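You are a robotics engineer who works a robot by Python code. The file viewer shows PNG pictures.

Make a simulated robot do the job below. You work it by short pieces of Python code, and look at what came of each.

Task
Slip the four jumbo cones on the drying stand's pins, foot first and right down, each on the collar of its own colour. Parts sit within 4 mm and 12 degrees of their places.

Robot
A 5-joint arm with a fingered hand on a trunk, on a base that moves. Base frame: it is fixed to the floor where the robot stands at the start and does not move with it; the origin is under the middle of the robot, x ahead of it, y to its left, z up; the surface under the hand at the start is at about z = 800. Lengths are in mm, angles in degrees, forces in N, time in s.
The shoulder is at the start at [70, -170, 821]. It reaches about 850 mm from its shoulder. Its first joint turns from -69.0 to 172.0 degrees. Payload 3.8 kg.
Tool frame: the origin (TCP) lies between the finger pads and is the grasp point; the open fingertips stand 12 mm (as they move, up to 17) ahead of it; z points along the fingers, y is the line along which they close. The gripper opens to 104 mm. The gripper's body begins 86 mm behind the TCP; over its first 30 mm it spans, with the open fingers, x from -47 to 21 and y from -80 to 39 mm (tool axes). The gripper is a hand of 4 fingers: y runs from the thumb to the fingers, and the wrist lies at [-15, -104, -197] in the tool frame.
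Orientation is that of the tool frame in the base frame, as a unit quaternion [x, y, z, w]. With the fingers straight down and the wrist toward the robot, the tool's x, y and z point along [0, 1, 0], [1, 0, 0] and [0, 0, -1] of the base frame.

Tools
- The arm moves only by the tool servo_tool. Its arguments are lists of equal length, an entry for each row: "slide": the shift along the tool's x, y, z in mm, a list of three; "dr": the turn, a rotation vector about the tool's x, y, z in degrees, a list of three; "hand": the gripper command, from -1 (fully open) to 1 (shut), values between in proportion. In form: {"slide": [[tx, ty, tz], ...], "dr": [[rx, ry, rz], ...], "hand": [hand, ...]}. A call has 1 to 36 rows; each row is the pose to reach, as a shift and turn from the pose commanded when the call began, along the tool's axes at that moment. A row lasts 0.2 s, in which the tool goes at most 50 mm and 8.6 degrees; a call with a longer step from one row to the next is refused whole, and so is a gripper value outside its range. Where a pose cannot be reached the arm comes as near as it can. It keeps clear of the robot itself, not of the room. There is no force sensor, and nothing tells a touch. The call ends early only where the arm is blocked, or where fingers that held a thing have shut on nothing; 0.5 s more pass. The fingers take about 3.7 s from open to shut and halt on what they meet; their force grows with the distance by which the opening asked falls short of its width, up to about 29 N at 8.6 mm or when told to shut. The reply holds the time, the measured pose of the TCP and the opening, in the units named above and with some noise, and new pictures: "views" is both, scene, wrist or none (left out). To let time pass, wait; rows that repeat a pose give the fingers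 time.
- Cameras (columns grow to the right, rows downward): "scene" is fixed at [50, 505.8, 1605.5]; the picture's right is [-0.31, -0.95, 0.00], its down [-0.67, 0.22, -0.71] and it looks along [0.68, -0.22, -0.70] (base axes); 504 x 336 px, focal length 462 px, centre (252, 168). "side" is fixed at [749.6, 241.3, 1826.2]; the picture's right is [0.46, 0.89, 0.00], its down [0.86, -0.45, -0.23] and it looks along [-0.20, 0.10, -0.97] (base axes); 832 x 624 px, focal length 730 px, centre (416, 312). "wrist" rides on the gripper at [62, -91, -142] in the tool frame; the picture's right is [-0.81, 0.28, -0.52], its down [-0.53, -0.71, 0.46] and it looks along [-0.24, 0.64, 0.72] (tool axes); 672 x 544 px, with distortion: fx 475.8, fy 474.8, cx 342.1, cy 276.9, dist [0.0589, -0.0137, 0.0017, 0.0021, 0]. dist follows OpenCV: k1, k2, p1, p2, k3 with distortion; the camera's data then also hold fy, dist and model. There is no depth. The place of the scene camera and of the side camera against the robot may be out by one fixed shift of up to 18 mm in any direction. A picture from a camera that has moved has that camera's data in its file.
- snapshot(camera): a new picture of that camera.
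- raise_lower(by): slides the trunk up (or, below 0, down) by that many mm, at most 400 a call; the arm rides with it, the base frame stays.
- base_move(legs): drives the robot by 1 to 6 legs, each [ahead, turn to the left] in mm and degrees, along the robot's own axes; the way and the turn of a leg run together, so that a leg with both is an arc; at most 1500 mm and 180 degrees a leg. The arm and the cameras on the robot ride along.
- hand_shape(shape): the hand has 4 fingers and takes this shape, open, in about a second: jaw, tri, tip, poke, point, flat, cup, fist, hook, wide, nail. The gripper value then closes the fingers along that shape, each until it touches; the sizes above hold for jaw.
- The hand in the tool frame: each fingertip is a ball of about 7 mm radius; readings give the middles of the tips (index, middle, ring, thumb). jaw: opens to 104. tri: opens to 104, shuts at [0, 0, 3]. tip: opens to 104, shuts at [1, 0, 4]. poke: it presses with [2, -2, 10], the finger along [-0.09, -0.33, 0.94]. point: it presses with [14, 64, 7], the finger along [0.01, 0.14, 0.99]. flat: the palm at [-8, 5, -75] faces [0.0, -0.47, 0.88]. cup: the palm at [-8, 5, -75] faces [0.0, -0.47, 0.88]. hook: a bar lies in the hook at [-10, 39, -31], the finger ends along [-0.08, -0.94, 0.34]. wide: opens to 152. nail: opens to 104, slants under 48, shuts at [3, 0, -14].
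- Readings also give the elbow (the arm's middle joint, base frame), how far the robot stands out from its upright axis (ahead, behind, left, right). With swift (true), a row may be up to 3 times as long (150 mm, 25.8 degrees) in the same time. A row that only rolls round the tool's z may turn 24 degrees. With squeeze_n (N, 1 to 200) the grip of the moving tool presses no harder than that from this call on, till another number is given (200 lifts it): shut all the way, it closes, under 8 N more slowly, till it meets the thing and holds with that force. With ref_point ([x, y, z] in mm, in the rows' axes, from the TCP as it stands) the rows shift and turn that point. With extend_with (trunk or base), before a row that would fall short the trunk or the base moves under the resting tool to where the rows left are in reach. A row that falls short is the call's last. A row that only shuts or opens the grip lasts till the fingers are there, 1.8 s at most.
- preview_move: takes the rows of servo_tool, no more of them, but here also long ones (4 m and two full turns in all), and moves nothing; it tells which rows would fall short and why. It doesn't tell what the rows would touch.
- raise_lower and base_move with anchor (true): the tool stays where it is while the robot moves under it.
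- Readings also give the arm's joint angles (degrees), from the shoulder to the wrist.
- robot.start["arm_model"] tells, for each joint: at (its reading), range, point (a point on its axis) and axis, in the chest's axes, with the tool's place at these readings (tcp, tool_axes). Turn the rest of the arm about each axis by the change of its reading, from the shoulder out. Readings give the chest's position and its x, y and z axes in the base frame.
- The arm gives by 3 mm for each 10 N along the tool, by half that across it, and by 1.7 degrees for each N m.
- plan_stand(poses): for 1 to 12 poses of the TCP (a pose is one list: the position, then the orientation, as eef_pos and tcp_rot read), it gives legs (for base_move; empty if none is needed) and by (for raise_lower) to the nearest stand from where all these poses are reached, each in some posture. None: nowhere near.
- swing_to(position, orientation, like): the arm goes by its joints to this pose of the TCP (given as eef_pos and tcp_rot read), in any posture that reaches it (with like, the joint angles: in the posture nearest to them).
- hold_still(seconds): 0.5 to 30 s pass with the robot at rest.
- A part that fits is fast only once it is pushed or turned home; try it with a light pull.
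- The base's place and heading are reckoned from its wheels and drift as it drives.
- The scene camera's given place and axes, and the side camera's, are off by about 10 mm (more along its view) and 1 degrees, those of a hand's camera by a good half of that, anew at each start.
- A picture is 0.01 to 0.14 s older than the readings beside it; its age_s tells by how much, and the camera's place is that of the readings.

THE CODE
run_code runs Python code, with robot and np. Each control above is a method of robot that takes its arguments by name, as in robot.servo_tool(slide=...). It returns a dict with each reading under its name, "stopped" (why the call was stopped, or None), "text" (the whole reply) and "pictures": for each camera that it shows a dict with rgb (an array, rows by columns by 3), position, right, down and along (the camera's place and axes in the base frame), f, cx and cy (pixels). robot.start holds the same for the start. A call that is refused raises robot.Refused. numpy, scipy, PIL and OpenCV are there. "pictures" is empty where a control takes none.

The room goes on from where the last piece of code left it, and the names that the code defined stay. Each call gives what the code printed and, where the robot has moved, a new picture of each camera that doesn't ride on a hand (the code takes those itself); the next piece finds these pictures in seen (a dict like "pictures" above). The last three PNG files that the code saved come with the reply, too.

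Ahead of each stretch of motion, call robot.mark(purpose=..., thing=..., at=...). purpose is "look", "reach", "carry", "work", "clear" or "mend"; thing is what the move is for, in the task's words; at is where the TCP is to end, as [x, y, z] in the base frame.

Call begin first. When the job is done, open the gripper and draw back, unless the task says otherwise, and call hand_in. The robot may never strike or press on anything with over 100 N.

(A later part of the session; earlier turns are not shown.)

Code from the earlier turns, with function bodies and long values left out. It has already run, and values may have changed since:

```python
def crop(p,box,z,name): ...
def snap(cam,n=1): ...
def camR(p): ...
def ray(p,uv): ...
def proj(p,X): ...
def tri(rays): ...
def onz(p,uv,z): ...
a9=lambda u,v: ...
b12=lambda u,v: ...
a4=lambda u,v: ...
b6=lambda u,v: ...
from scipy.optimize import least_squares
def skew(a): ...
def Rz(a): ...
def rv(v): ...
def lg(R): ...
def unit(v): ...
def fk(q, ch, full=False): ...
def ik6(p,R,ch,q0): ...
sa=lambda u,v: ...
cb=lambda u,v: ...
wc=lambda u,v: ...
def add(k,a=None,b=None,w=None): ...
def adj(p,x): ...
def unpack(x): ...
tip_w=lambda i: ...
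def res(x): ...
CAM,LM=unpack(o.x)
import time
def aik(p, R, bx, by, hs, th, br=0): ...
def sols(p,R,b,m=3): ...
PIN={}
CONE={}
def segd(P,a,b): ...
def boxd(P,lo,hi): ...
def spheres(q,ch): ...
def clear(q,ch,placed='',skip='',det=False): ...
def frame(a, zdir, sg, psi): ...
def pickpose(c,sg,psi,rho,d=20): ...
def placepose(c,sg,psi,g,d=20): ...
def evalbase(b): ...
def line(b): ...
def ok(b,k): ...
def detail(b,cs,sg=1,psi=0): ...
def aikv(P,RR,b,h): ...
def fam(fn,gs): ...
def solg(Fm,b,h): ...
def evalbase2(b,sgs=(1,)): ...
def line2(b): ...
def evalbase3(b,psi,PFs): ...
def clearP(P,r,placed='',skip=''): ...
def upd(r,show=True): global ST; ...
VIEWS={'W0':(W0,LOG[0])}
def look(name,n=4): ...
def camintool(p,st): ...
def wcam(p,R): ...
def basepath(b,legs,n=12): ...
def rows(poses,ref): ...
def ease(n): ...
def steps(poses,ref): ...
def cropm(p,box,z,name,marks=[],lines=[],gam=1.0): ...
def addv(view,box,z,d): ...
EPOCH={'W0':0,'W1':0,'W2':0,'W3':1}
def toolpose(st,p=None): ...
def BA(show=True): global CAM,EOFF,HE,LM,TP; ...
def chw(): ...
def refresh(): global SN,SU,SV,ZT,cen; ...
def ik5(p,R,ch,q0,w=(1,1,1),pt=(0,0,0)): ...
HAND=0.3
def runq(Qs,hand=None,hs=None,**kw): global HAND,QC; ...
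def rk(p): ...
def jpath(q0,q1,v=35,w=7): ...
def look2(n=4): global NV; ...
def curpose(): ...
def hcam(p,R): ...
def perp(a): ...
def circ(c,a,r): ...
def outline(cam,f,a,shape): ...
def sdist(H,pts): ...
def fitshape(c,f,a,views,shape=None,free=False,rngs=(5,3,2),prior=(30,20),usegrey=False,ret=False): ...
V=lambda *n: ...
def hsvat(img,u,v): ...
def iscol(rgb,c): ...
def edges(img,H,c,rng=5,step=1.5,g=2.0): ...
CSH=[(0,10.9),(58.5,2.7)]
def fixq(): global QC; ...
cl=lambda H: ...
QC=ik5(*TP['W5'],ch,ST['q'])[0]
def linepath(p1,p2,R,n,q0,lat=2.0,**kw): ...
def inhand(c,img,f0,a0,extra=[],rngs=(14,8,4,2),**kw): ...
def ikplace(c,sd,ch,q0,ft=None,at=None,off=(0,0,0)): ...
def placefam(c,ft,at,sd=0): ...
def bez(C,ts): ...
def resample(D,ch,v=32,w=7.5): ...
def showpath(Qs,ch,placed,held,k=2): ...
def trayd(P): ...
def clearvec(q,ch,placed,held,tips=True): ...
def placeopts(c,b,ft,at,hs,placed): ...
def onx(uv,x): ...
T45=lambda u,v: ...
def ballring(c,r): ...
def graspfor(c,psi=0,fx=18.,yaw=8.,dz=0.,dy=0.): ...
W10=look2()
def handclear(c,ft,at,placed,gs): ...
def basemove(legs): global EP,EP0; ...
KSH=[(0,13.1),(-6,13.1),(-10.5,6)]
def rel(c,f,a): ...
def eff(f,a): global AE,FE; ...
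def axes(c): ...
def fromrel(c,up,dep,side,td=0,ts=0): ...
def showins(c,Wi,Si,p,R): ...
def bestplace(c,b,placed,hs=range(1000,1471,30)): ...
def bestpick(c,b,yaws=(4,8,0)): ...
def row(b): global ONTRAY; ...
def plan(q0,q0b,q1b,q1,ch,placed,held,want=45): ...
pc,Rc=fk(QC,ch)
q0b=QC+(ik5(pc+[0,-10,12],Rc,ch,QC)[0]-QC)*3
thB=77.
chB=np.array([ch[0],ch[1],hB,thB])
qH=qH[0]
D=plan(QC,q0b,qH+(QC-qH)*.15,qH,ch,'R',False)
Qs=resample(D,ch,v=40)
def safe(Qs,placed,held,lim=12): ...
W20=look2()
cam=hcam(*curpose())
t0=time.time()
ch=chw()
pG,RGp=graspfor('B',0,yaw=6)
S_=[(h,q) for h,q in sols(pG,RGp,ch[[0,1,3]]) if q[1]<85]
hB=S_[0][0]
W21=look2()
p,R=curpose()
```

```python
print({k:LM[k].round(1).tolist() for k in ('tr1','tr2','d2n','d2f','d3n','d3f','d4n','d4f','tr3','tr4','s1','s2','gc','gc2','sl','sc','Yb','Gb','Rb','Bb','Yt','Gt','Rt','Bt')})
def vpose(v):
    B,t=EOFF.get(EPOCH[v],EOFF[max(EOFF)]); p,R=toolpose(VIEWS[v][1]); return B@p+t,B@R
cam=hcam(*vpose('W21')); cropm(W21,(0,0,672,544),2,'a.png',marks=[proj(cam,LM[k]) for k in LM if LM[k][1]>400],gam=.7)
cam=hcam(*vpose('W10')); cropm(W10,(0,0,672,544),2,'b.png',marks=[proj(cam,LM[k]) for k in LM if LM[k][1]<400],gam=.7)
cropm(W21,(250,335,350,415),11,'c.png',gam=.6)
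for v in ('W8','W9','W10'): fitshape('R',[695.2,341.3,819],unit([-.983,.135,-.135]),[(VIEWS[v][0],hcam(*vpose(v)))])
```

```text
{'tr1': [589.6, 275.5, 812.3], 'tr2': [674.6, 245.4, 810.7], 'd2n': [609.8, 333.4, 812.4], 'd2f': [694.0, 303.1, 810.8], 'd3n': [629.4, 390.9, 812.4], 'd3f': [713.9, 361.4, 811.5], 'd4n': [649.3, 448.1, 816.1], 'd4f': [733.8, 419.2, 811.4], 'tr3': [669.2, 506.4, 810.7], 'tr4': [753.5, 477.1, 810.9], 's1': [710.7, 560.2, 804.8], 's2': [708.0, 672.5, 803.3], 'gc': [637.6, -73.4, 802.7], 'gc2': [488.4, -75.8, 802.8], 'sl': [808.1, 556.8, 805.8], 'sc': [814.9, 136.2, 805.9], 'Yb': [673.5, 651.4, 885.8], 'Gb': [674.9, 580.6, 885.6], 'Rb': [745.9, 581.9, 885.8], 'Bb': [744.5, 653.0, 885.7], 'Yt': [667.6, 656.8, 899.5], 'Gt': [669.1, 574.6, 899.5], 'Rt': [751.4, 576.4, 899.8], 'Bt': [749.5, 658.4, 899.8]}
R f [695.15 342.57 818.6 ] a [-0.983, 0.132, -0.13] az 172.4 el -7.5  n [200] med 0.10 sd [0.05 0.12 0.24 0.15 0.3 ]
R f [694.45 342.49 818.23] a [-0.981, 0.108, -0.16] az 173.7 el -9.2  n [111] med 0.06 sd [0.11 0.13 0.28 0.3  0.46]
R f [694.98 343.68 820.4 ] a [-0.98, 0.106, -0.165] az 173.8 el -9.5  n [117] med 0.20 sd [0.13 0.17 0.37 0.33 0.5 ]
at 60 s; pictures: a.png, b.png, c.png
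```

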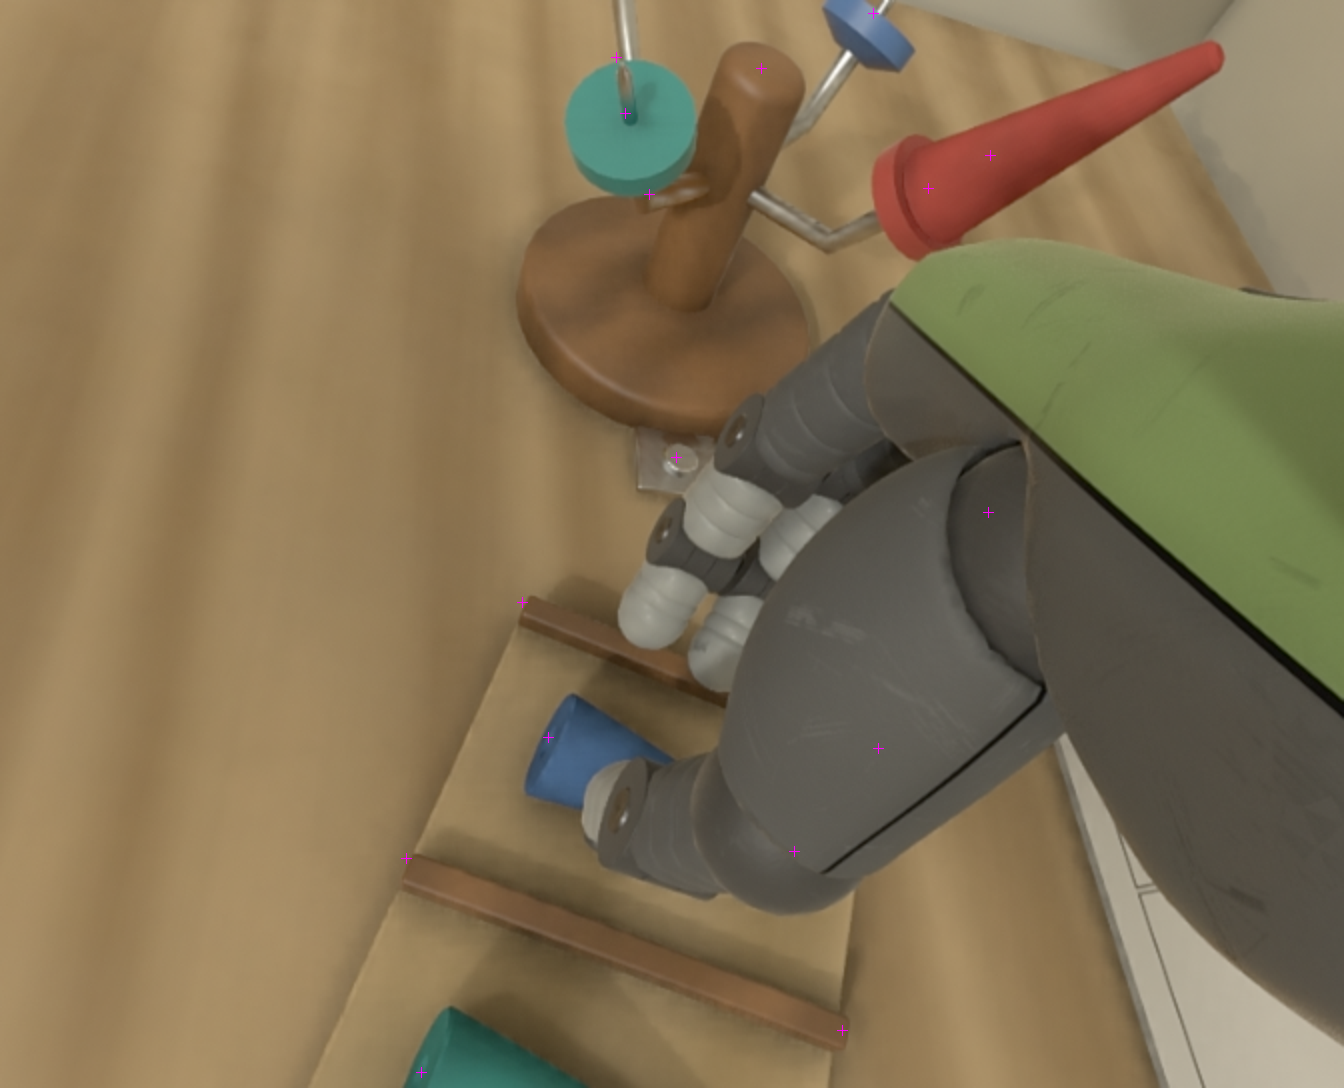

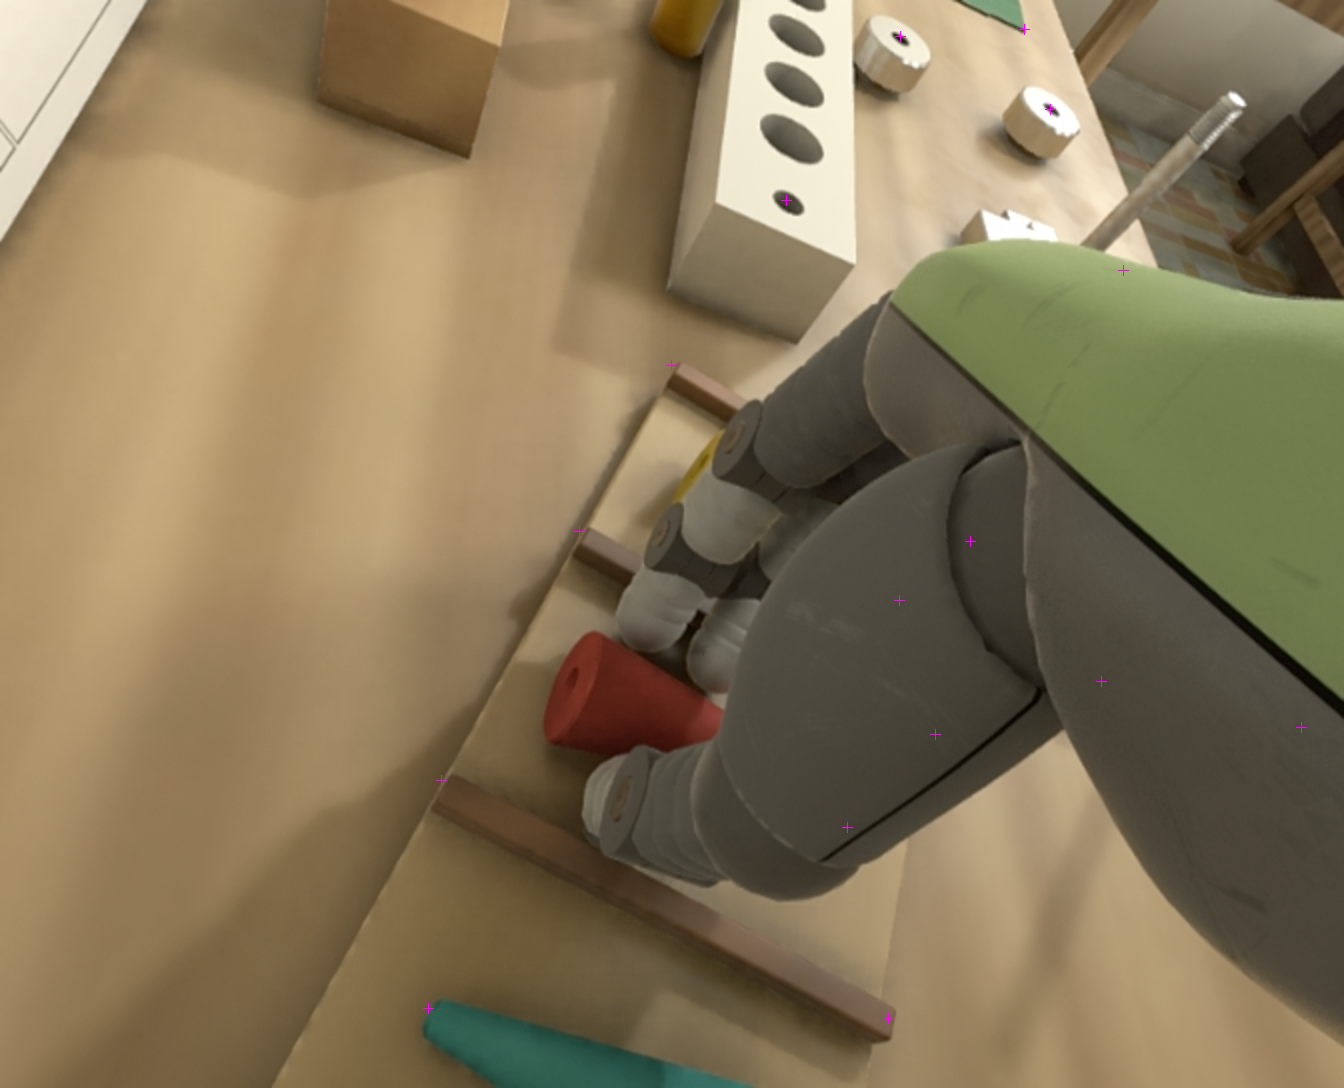

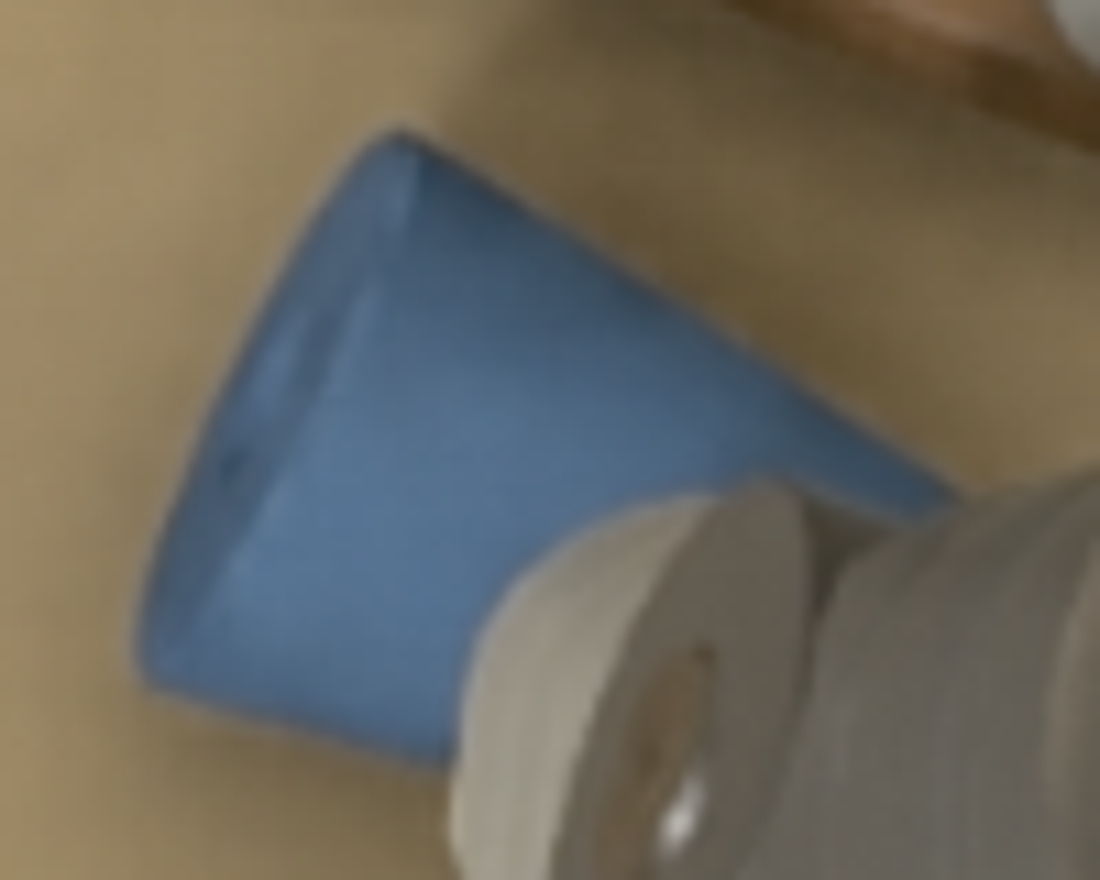

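```python
CONE['B']=(np.array([674.6,471.2,817.0]),unit([.936,-.324,-.139]))
fixq(); ch=chw(); pG,RGp=graspfor('B',0,yaw=6,dy=-1.2); pc=fk(QC,ch)[0]
Qs=linepath(pc,pG+[0,0,-.2],RGp,6,QC,lat=2.5); print(pG,ik5(pG,RGp,ch,QC))
runq(Qs)
W22=look2(); p,R=curpose(); f_,a_=inhand('B',W22,R.T@(CONE['B'][0]-p),R.T@CONE['B'][1],rngs=(6,3,2)); print(p-pG)
```

```text
[692.28 465.97 818.06] (array([-52.1 ,  77.13,  66.94,  21.91,  91.97]), array([ 0.,  0., -0.]), array([ 0.12,  0.12, -0.06]))
t 61.6 stop None p [689.6 474.3 818.6] q [-52.2  77.3  67.2  21.5  92.1] ch [  30.2   340.9  1296.4    77.78] w 26.4 fk-p [-0.51 -0.89 -0.66] [-0.11 -0.08  0.02]
  dq [-0.13  0.22  0.23 -0.33  0.19] dp [-0.2   1.01  0.18] ['fingertips: [[9.7, 19.0, 3.8], [-9.2, 18.2, 2.7], [-25.0, -6.8, -55.2], [0.1, -20.7, 2.7]]']
W22
B f [675.12 471.6  817.82] a [0.941, -0.302, -0.154] az -17.8 el -8.8  n [111] med 0.08 sd [0.13 0.11 0.26 0.34 0.47]
  in tool f [16.66 -3.74  2.81] a [-0.992, 0.126, 0.015] psi -0.9 yaw 7.2
   tip 0 along 9.8 radial [ 2.74 21.51  0.84] gap 12.2
   tip 1 along 28.4 radial [ 2.32 18.37 -0.54] gap 11.6
   tip 3 along 14.3 radial [ -2.38 -18.76  -0.33] gap 10.0
[-0.28  1.86  0.21]
at 62 s; pictures: scene, side, a.png
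```

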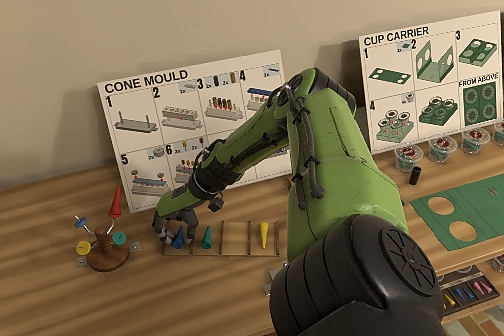

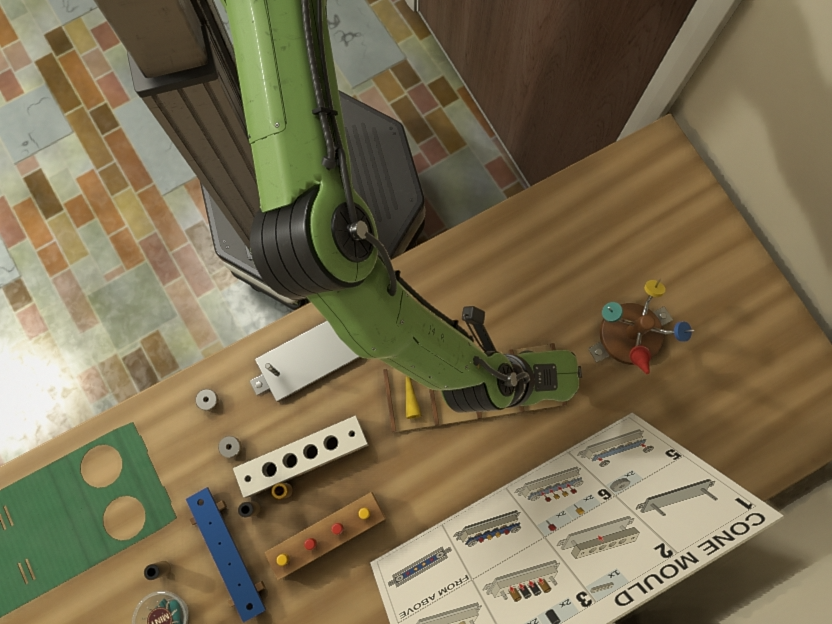

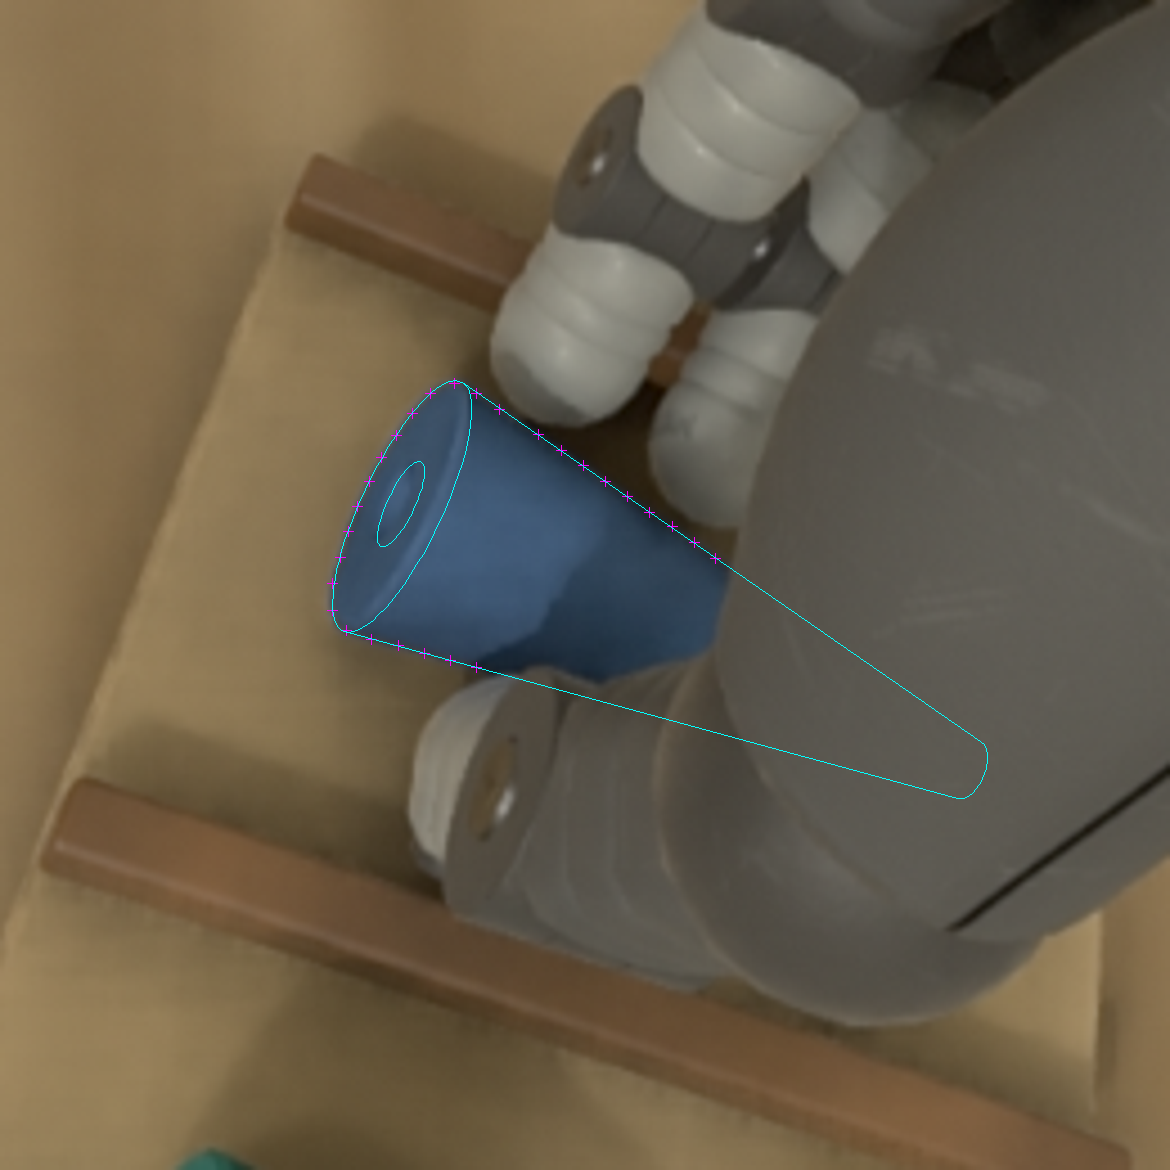

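```python
pc,Rc=fk(QC,ch); q2=ik5(pc+Rc@np.array([-1.2,-.8,0])+[0,0,1.0],Rc,ch,QC)[0]
runq([q2,q2],hand=[0.54,1],squeeze_n=2)
W23=look2(); FT,AT_=inhand('B',W23,f_,a_,rngs=(10,5,2),extra=[(snap('scene',3),CAM['scene'])])
if 8<ST['w']<16 and 2<FT[2]<5.5:
    pc,Rc=fk(QC,ch)
    robot.mark(purpose='carry',thing='blue cone',at=rk(PIN['B'][0]+20*PIN['B'][1]))
    runq(linepath(pc,pc+[0,0,14],Rc,4,QC))
    W24=look2(); FT,AT_=inhand('B',W24,FT,AT_,rngs=(10,5,2),extra=[(snap('scene',3),CAM['scene'])])
```

```text
t 62.9 stop None p [690.3 472.7 818.6] q [-52.   77.1  66.5  22.7  92.1] ch [  30.5   341.   1296.4    77.78] w 14.2 fk-p [-0.49 -0.16  0.34] [-0.03 -0.05  0.06]
  dq [ 0.22 -0.12 -0.1   0.29  0.02] dp [-0.37  1.19  0.42] ['fingertips: [[7.5, 13.4, 3.7], [-9.3, 11.5, 2.7], [-24.8, -6.3, -57.8], [1.0, -15.9, 4.0]]']
W23
B f [674.8  472.22 817.28] a [0.925, -0.352, -0.144] az -20.8 el -8.3  n [76, 38] med 0.10 sd [0.1  0.13 0.26 0.26 0.47]
  in tool f [18.18 -2.45  4.24] a [-0.997, 0.072, -0.004] psi 0.2 yaw 4.1
   tip 0 along 11.8 radial [ 1.08 15.01 -0.5 ] gap 5.8
   tip 1 along 28.4 radial [ 0.86 11.92 -1.43] gap 5.1
   tip 3 along 16.2 radial [ -1.05 -14.61  -0.18] gap 6.0
t 64.9 stop None p [689.  472.  832.3] q [-53.9  80.   64.5  28.5  95.2] ch [  30.8   340.1  1295.6    77.79] w 14.8 fk-p [ 0.04  0.43 -0.44] [-0.03 -0.14  0.08]
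  dq [ 0.21 -0.08  0.26 -0.03 -0.18] dp [-1.54  2.02 -0.82] ['fingertips: [[8.3, 12.7, 3.5], [-8.6, 12.4, 3.9], [-24.6, -7.1, -59.1], [1.0, -15.9, 4.0]]']
W24
B f [673.36 470.74 832.64] a [0.924, -0.28, -0.259] az -16.8 el -15.0  n [78, 35] med 0.10 sd [0.07 0.11 0.24 0.23 0.43]
  in tool f [18.37 -2.93  3.22] a [-0.992, 0.109, 0.061] psi -3.5 yaw 6.3
   tip 0 along 11.7 radial [ 1.55 14.35 -0.44] gap 5.2
   tip 1 along 28.5 radial [ 1.28 12.22 -1.05] gap 5.4
   tip 3 along 15.9 radial [ -1.63 -14.7   -0.19] gap 6.1
at 65 s; pictures: scene, side, a.png
```

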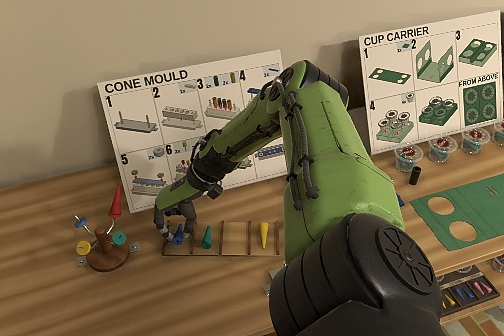

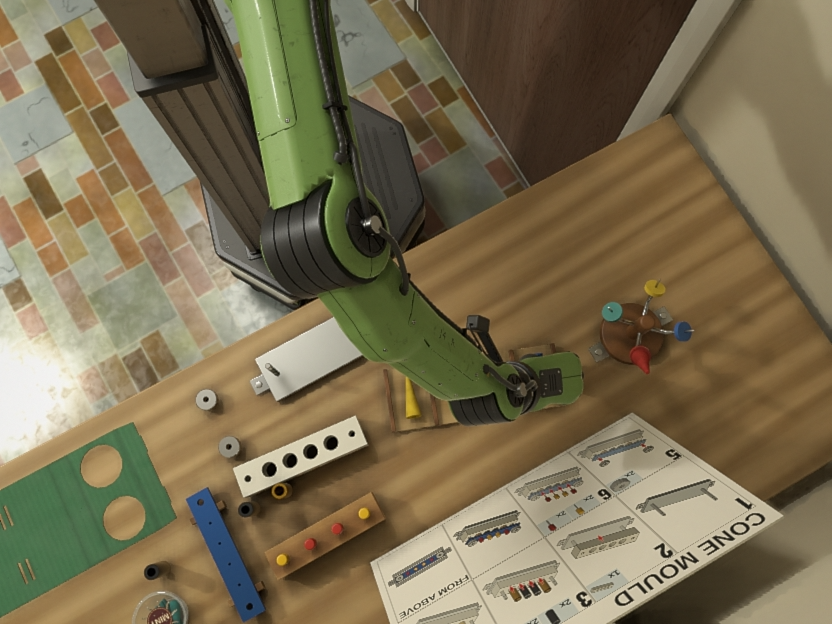

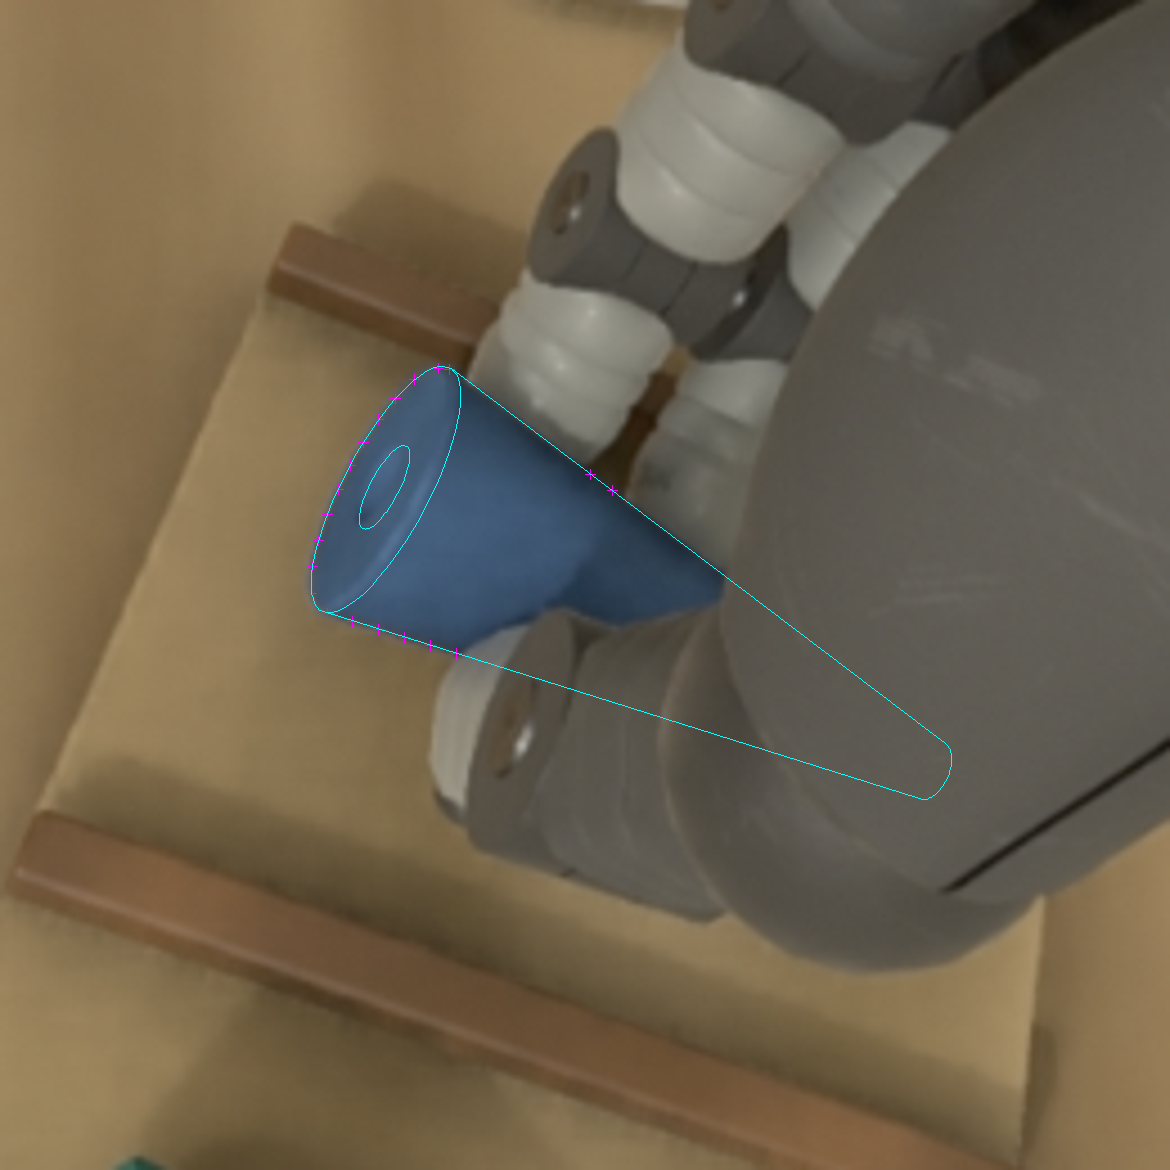

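```python
ONTRAY='YG'; ch=chw(); placeopts('B',ch[[0,1,3]],FT,AT_,(1296,1320,1335,1350,1370,1400),'R')
for yaw in (4,6,8):
    p,R=graspfor('G',0,yaw=yaw); print([(round(h),q.round()) for h,q in sols(p,R,ch[[0,1,3]]) if q[1]<85])
```

```text
B [ 32. 338.  77.] 1296 g -11 [-19.  63.  69.  16. -10.] cam [670. 497. 916.] {'post': 26, 'Y': 14, 'G': 31, 'R': 14}
B [ 32. 338.  77.] 1320 g -19 [-15.  58.  71.   7. -16.] cam [653. 507. 919.] {'post': 24, 'Y': 13, 'G': 29, 'R': 21}
B [ 32. 338.  77.] 1335 g -22 [-13.  54.  70.   3. -20.] cam [645. 512. 920.] {'post': 23, 'Y': 13, 'G': 28, 'R': 24}
B [ 32. 338.  77.] 1350 g -24 [-11.  51.  68.   2. -23.] cam [641. 515. 920.] {'post': 23, 'Y': 14, 'G': 27, 'R': 25}
B [ 32. 338.  77.] 1370 g -25 [ -8.  48.  64.   3. -28.] cam [637. 518. 920.] {'post': 23, 'Y': 14, 'G': 27, 'R': 27}
B [ 32. 338.  77.] 1400 g -27 [ -3.  43.  56.   6. -34.] cam [633. 522. 920.] {'post': 22, 'Y': 14, 'G': 27, 'R': 29}
[(1329, array([-52.,  70.,  63.,  27.,  82.]))]
[(1333, array([-52.,  69.,  63.,  26.,  83.]))]
[(1336, array([-51.,  68.,  64.,  24.,  84.]))]
at 65 s; pictures: none, as the robot has not moved
```

```python
upd(robot.raise_lower(by=37.5)); ch=chw()
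q0_,e=ikplace('B',0,ch,[-13,54,70,3,-20]); p,R=fk(q0_,ch)
def intool(p,R):
    for k in ('Yt','Gt','Bt','post'): print(k,(R.T@(LM[k]-p)).round(),end='  ')
    for c in 'RBG': print(c+'cone',(R.T@(PIN[c][0]+58*PIN[c][1]-p)).round(),end='  ')
    print()
intool(p,R); print((circ(*PIN['Y'],13.1)-p).dot(R)[::12].round())
fixq(); pc,Rc=fk(QC,ch)
qP,e=ikplace('B',36,ch,q0_); qPb=qP+(ikplace('B',36,ch,qP,off=(0,0,20))[0]-qP)*2
q0b=QC+(ik5(pc+[-5,0,15],Rc,ch,QC,w=(.01,.01,.01))[0]-QC)*0; q0b=QC+np.array([1,4,3,0,-12])
print(fk(q0b,ch)[0]-pc)
D=plan(QC,q0b,qPb,qP,ch,'R',True,want=40); Qs=resample(D,ch,v=25,w=7); showpath(Qs,ch,'R',True,k=1)
```

```text
t 66.0 stop None p [689.1 471.5 869.9] q [-53.9  79.9  64.5  28.5  95.2] ch [  30.8   339.6  1336.2    77.78] w 14.8 fk-p [-0.37 -0.21  2.11] [ 0.09 -0.11 -0.02]
Yt [ 31.  31. -66.]  Gt [ 51. -44. -93.]  Bt [ 3. -1.  4.]  post [ 41. -21. -37.]  Rcone [-13. -99. -30.]  Bcone [-39.   3.   7.]  Gcone [  26.  -55. -125.]  
[[ 38.  30. -46.]
 [ 46.  37. -53.]
 [ 52.  32. -64.]
 [ 48.  20. -68.]
 [ 40.  13. -61.]
 [ 34.  18. -50.]]
[-2.15 37.44 16.72]
20 rows
0 [-54.  80.  65.  29.  93.] [691. 470. 874.] {'table': 53, 'tray': 41}
1 [-53.  80.  64.  32.  90.] [690. 478. 881.] {'tray': 48, 'G': 51, 'R': 51}
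2 [-51.  80.  62.  37.  84.] [689. 488. 893.] {'G': 47, 'R': 43}
3 [-48.  80.  60.  43.  79.] [687. 498. 906.] {'G': 43, 'R': 42}
4 [-46.  79.  58.  48.  74.] [687. 508. 919.] {'G': 39, 'R': 39}
5 [-43.  79.  57.  52.  69.] [687. 520. 932.] {'G': 38, 'R': 42}
6 [-41.  79.  57.  54.  63.] [689. 535. 943.] {'G': 40, 'R': 40}
7 [-38.  79.  57.  54.  57.] [693. 552. 953.] {'G': 39, 'R': 38}
8 [-36.  78.  58.  52.  51.] [699. 571. 960.] {'G': 39, 'R': 44}
9 [-34.  78.  60.  48.  45.] [706. 591. 965.] {'G': 44, 'R': 41}
10 [-32.  77.  62.  43.  39.] [715. 609. 969.] {'post': 54, 'G': 53, 'R': 43}
11 [-30.  76.  65.  37.  33.] [724. 626. 971.] {'post': 54, 'R': 49}
12 [-27.  75.  67.  30.  26.] [733. 640. 973.] {'R': 54, 'B': 50}
13 [-25.  73.  70.  23.  20.] [741. 651. 973.] {'B': 45}
14 [-23.  71.  72.  16.  12.] [750. 659. 973.] {'B': 41}
15 [-20.  68.  74.   9.   5.] [756. 665. 969.] {'B': 37}
16 [-17.  65.  75.   2.  -4.] [761. 668. 962.] {'B': 31}
17 [-14.  61.  76.  -4. -12.] [762. 670. 952.] {'R': 55, 'B': 21}
18 [-12.  58.  75.  -7. -17.] [760. 672. 941.] {'Y': 52, 'R': 53, 'B': 12}
19 [-11.  56.  75.  -8. -19.] [759. 672. 935.] {'Y': 45, 'R': 51, 'B': 6}
at 66 s; pictures: scene, side
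```

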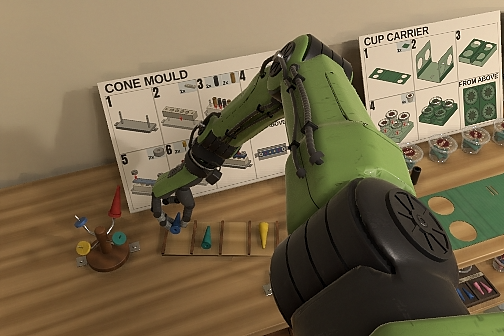

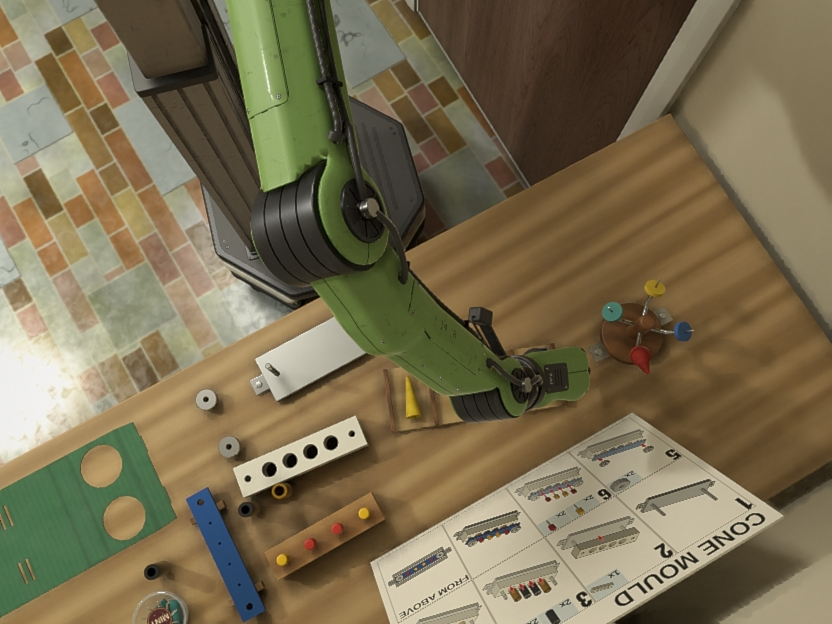

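```python
assert safe(Qs,'R',True,lim=10)
robot.mark(purpose='carry',thing='blue cone',at=rk(fk(q0_,ch)[0]))
runq(Qs)
W25=look2(); S25=snap('side',6); C25=snap('scene',6); p,R=curpose(); rel('B',p+R@FT,R@AT_); showins('B',W25,S25,p,R)
```

```text
every row is in reach [41, 48, 43, 42, 39, 38, 40, 38, 39, 41, 43, 49, 50, 45, 41, 37, 31, 21, 12, 6]
t 71.1 stop None p [755.  680.6 933.7] q [-10.9  56.2  74.9  -8.  -19.5] ch [  30.5   339.7  1336.4    77.79] w 15.6 fk-p [ 0.27 -1.65  1.69] [ 0.08 -0.11 -0.07]
  dq [ 0.06  0.02 -0.08  0.29 -0.01] dp [0.03 0.67 0.77] ['fingertips: [[8.3, 12.7, 3.5], [-8.5, 12.1, 2.7], [-24.6, -7.1, -59.1], [0.6, -16.4, 1.7]]']
W25
   rel: up 36.30 depth 0.54 side 0.81 | tilt depth -0.1 side 0.0
at 71 s; pictures: scene, side, c.png, a.png, b.png
```

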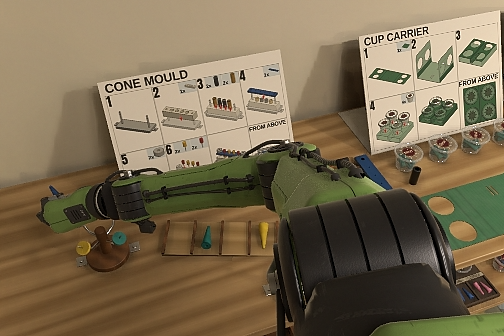

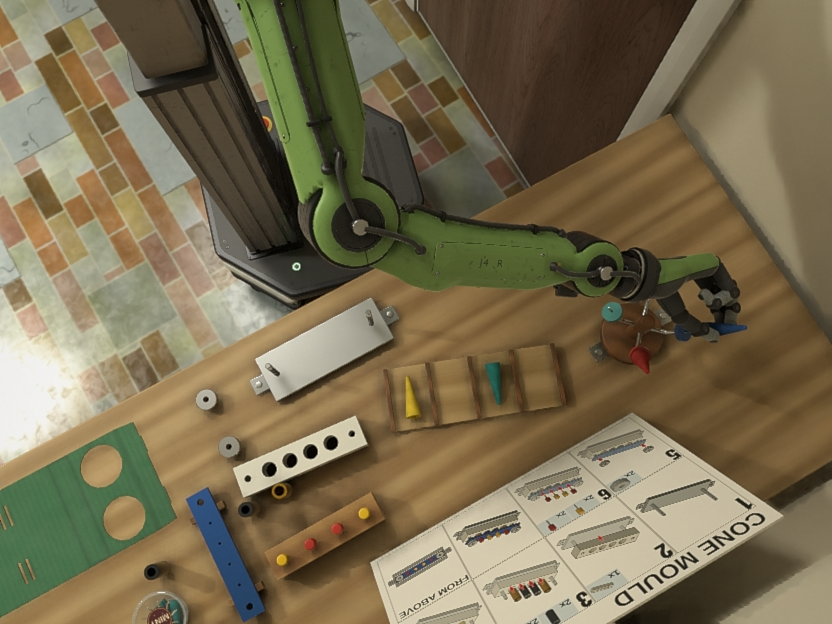

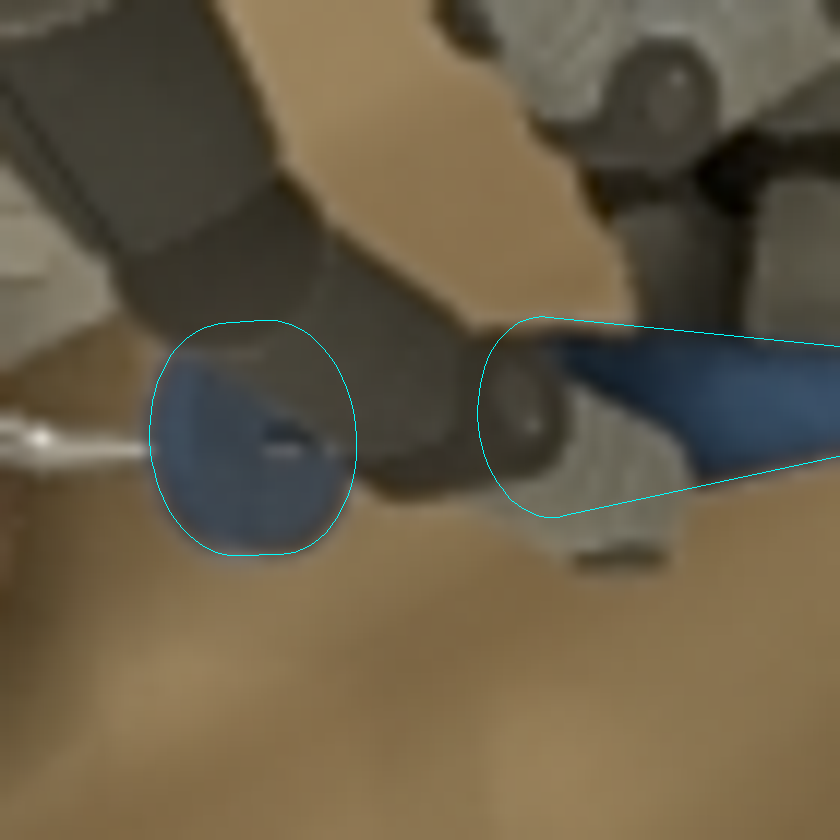

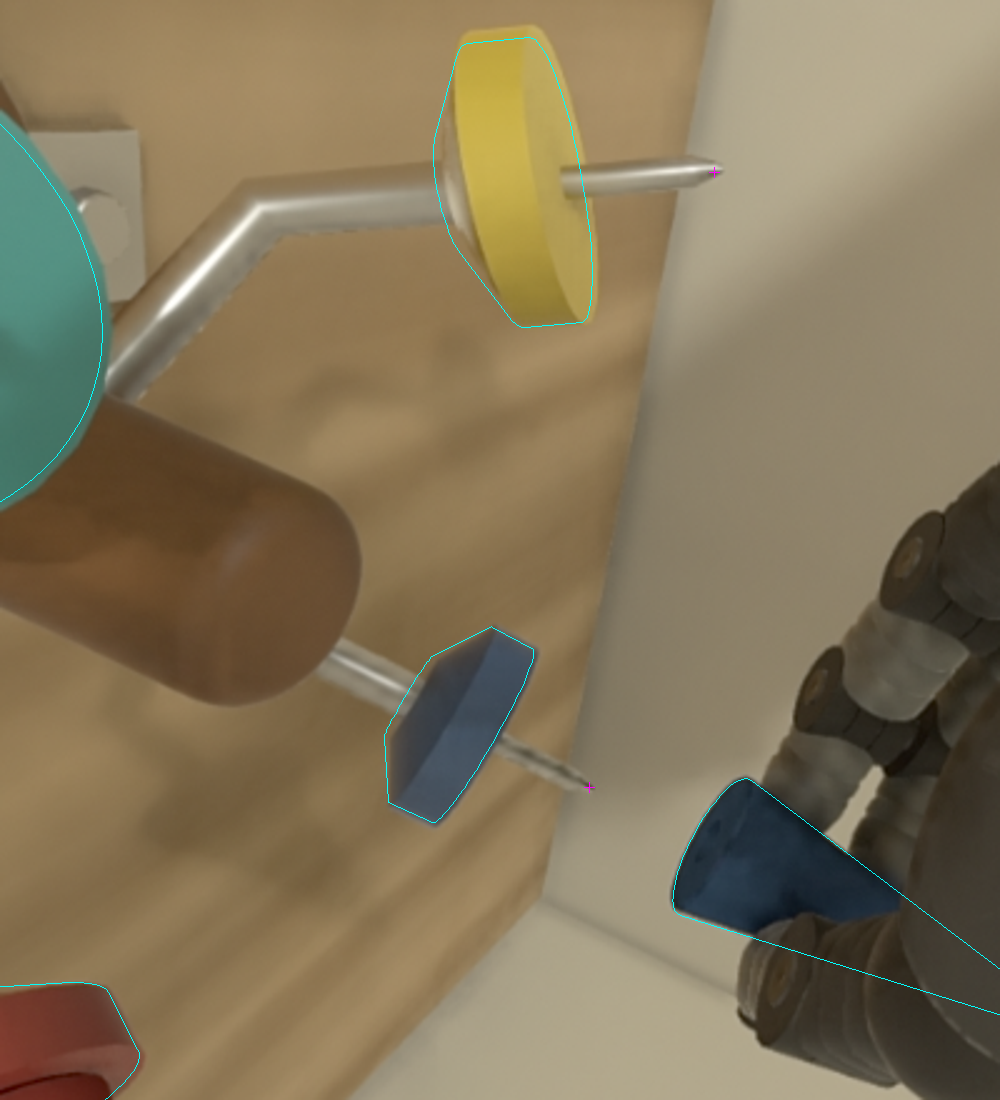

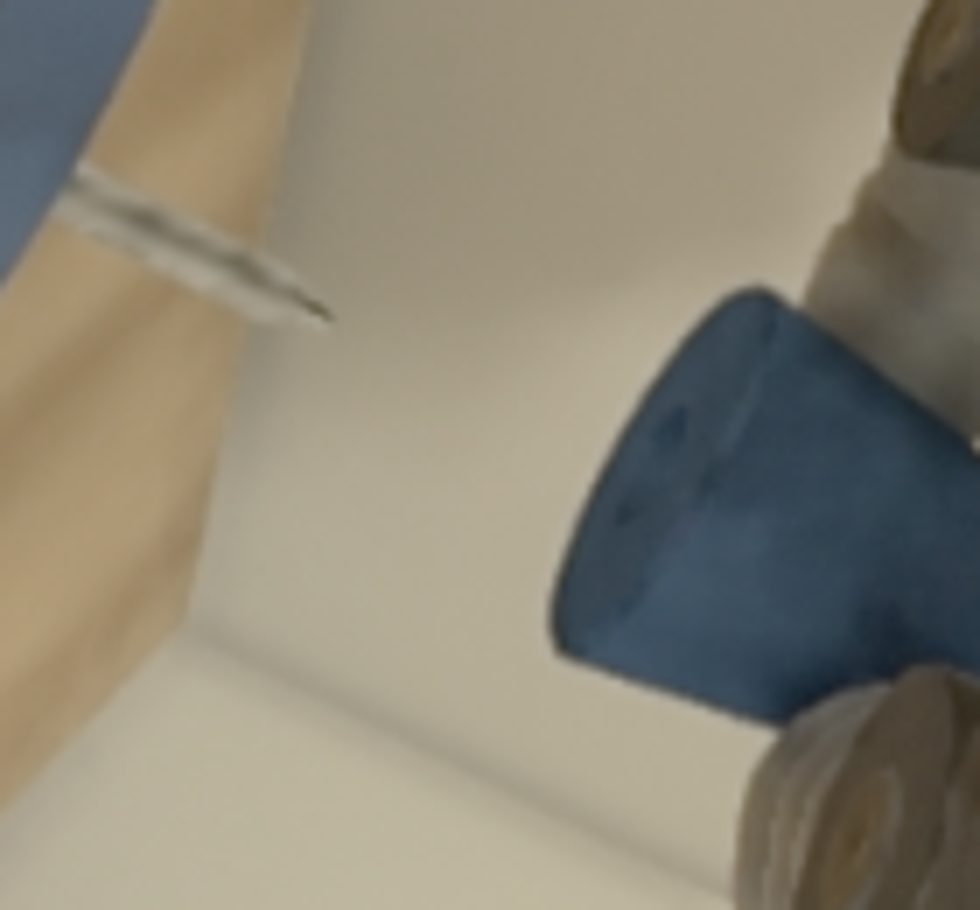

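```python
KS2=[(0,13.25),(-6,13.25)]
def locate(img,picks={},collars='',cones=''):
    p0,R0_=curpose(); c0=p0+R0_@HE[0]
    def un(x): 
        R=rv(x[3:6])@R0_; return c0+x[:3]-R@HE[0],R
    x=np.zeros(7); items=[(k,KS2) for k in collars]+[(k,CSH) for k in cones]
    for rg in (8,4,2.5):
        cam=hcam(*un(x)); E=[edges(img,outline(cam,*PIN[k],sh),k,rg,step=3) for k,sh in items]; E=[e[e[:,2]==0,:2] for e in E]
        def res(x):
            cam=hcam(*un(x))
            return np.concatenate([(sdist(outline(cam,*PIN[k],sh),e)-x[6])/1.2 for (k,sh),e in zip(items,E) if len(e)]+[(proj(cam,LM[k])-uv)/.6 for k,uv in picks.items()]+[x[:3]/3,x[3:6]/.12,[x[6]/.4]])
        o=least_squares(res,x,loss='cauchy',f_scale=1); x=o.x
    print('  locate',x,[len(e) for e in E],{k:(proj(hcam(*un(x)),LM[k])-uv).round(1).tolist() for k,uv in picks.items()})
    return un(x)
pk={'Yt':np.array([724,169])/2.5,'Yb':np.array([567,182])/2.5,'Bt':np.array([190+334/7,270+322/7])}
for col in ('','YG'):
    p,R=locate(W25,pk,col); rel('B',p+R@FT,R@AT_)
f,a=fitshape('B',p+R@FT,R@AT_,[(W25,hcam(p,R)),(S25,CAM['side']),(C25,CAM['scene'])],rngs=(3,2)); rel('B',f,a)
f,a=fitshape('B',p+R@FT,R@AT_,[(S25,CAM['side']),(C25,CAM['scene'])],rngs=(3,2),prior=(3,.3)); rel('B',f,a)
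cropm(S25,(665,300,760,360),12,'c.png',gam=.7,lines=[cl(outline(CAM['side'],p+R@FT,R@AT_,CSH)),cl(outline(CAM['side'],*PIN['B'],KSH))])
cropm(C25,(30,170,90,230),14,'b.png',gam=.7,lines=[cl(outline(CAM['scene'],p+R@FT,R@AT_,CSH))])
```

```text
locate [ 0.87  1.01 -1.3  -0.01 -0.02  0.02  0.  ] [] {'Yt': [0.1, -0.3], 'Yb': [-0.1, 0.6], 'Bt': [0.1, -0.1]}
   rel: up 35.87 depth 2.34 side 0.82 | tilt depth -0.1 side 0.0
  locate [ 1.    0.66 -2.16  0.5   0.03  0.01  0.03] [48, 32] {'Yt': [-0.7, -1.0], 'Yb': [-1.0, 0.1], 'Bt': [-0.3, -0.4]}
   rel: up 36.06 depth 2.26 side 0.69 | tilt depth -0.4 side -0.3
B f [755.28 665.38 915.06] a [0.346, 0.349, 0.871] az 45.2 el 60.6  n [10, 53, 19] med 0.11 sd [0.41 0.66 0.56 0.22 1.02]
   rel: up 33.61 depth -0.41 side 0.81 | tilt depth -0.6 side -0.4
B f [755.4  665.09 915.26] a [0.343, 0.354, 0.87] az 45.9 el 60.4  n [54, 20] med 0.15 sd [0.19 0.31 0.34 0.26 0.29]
   rel: up 33.71 depth -0.63 side 0.52 | tilt depth -0.4 side -0.1
at 71 s; pictures: c.png, b.png
```

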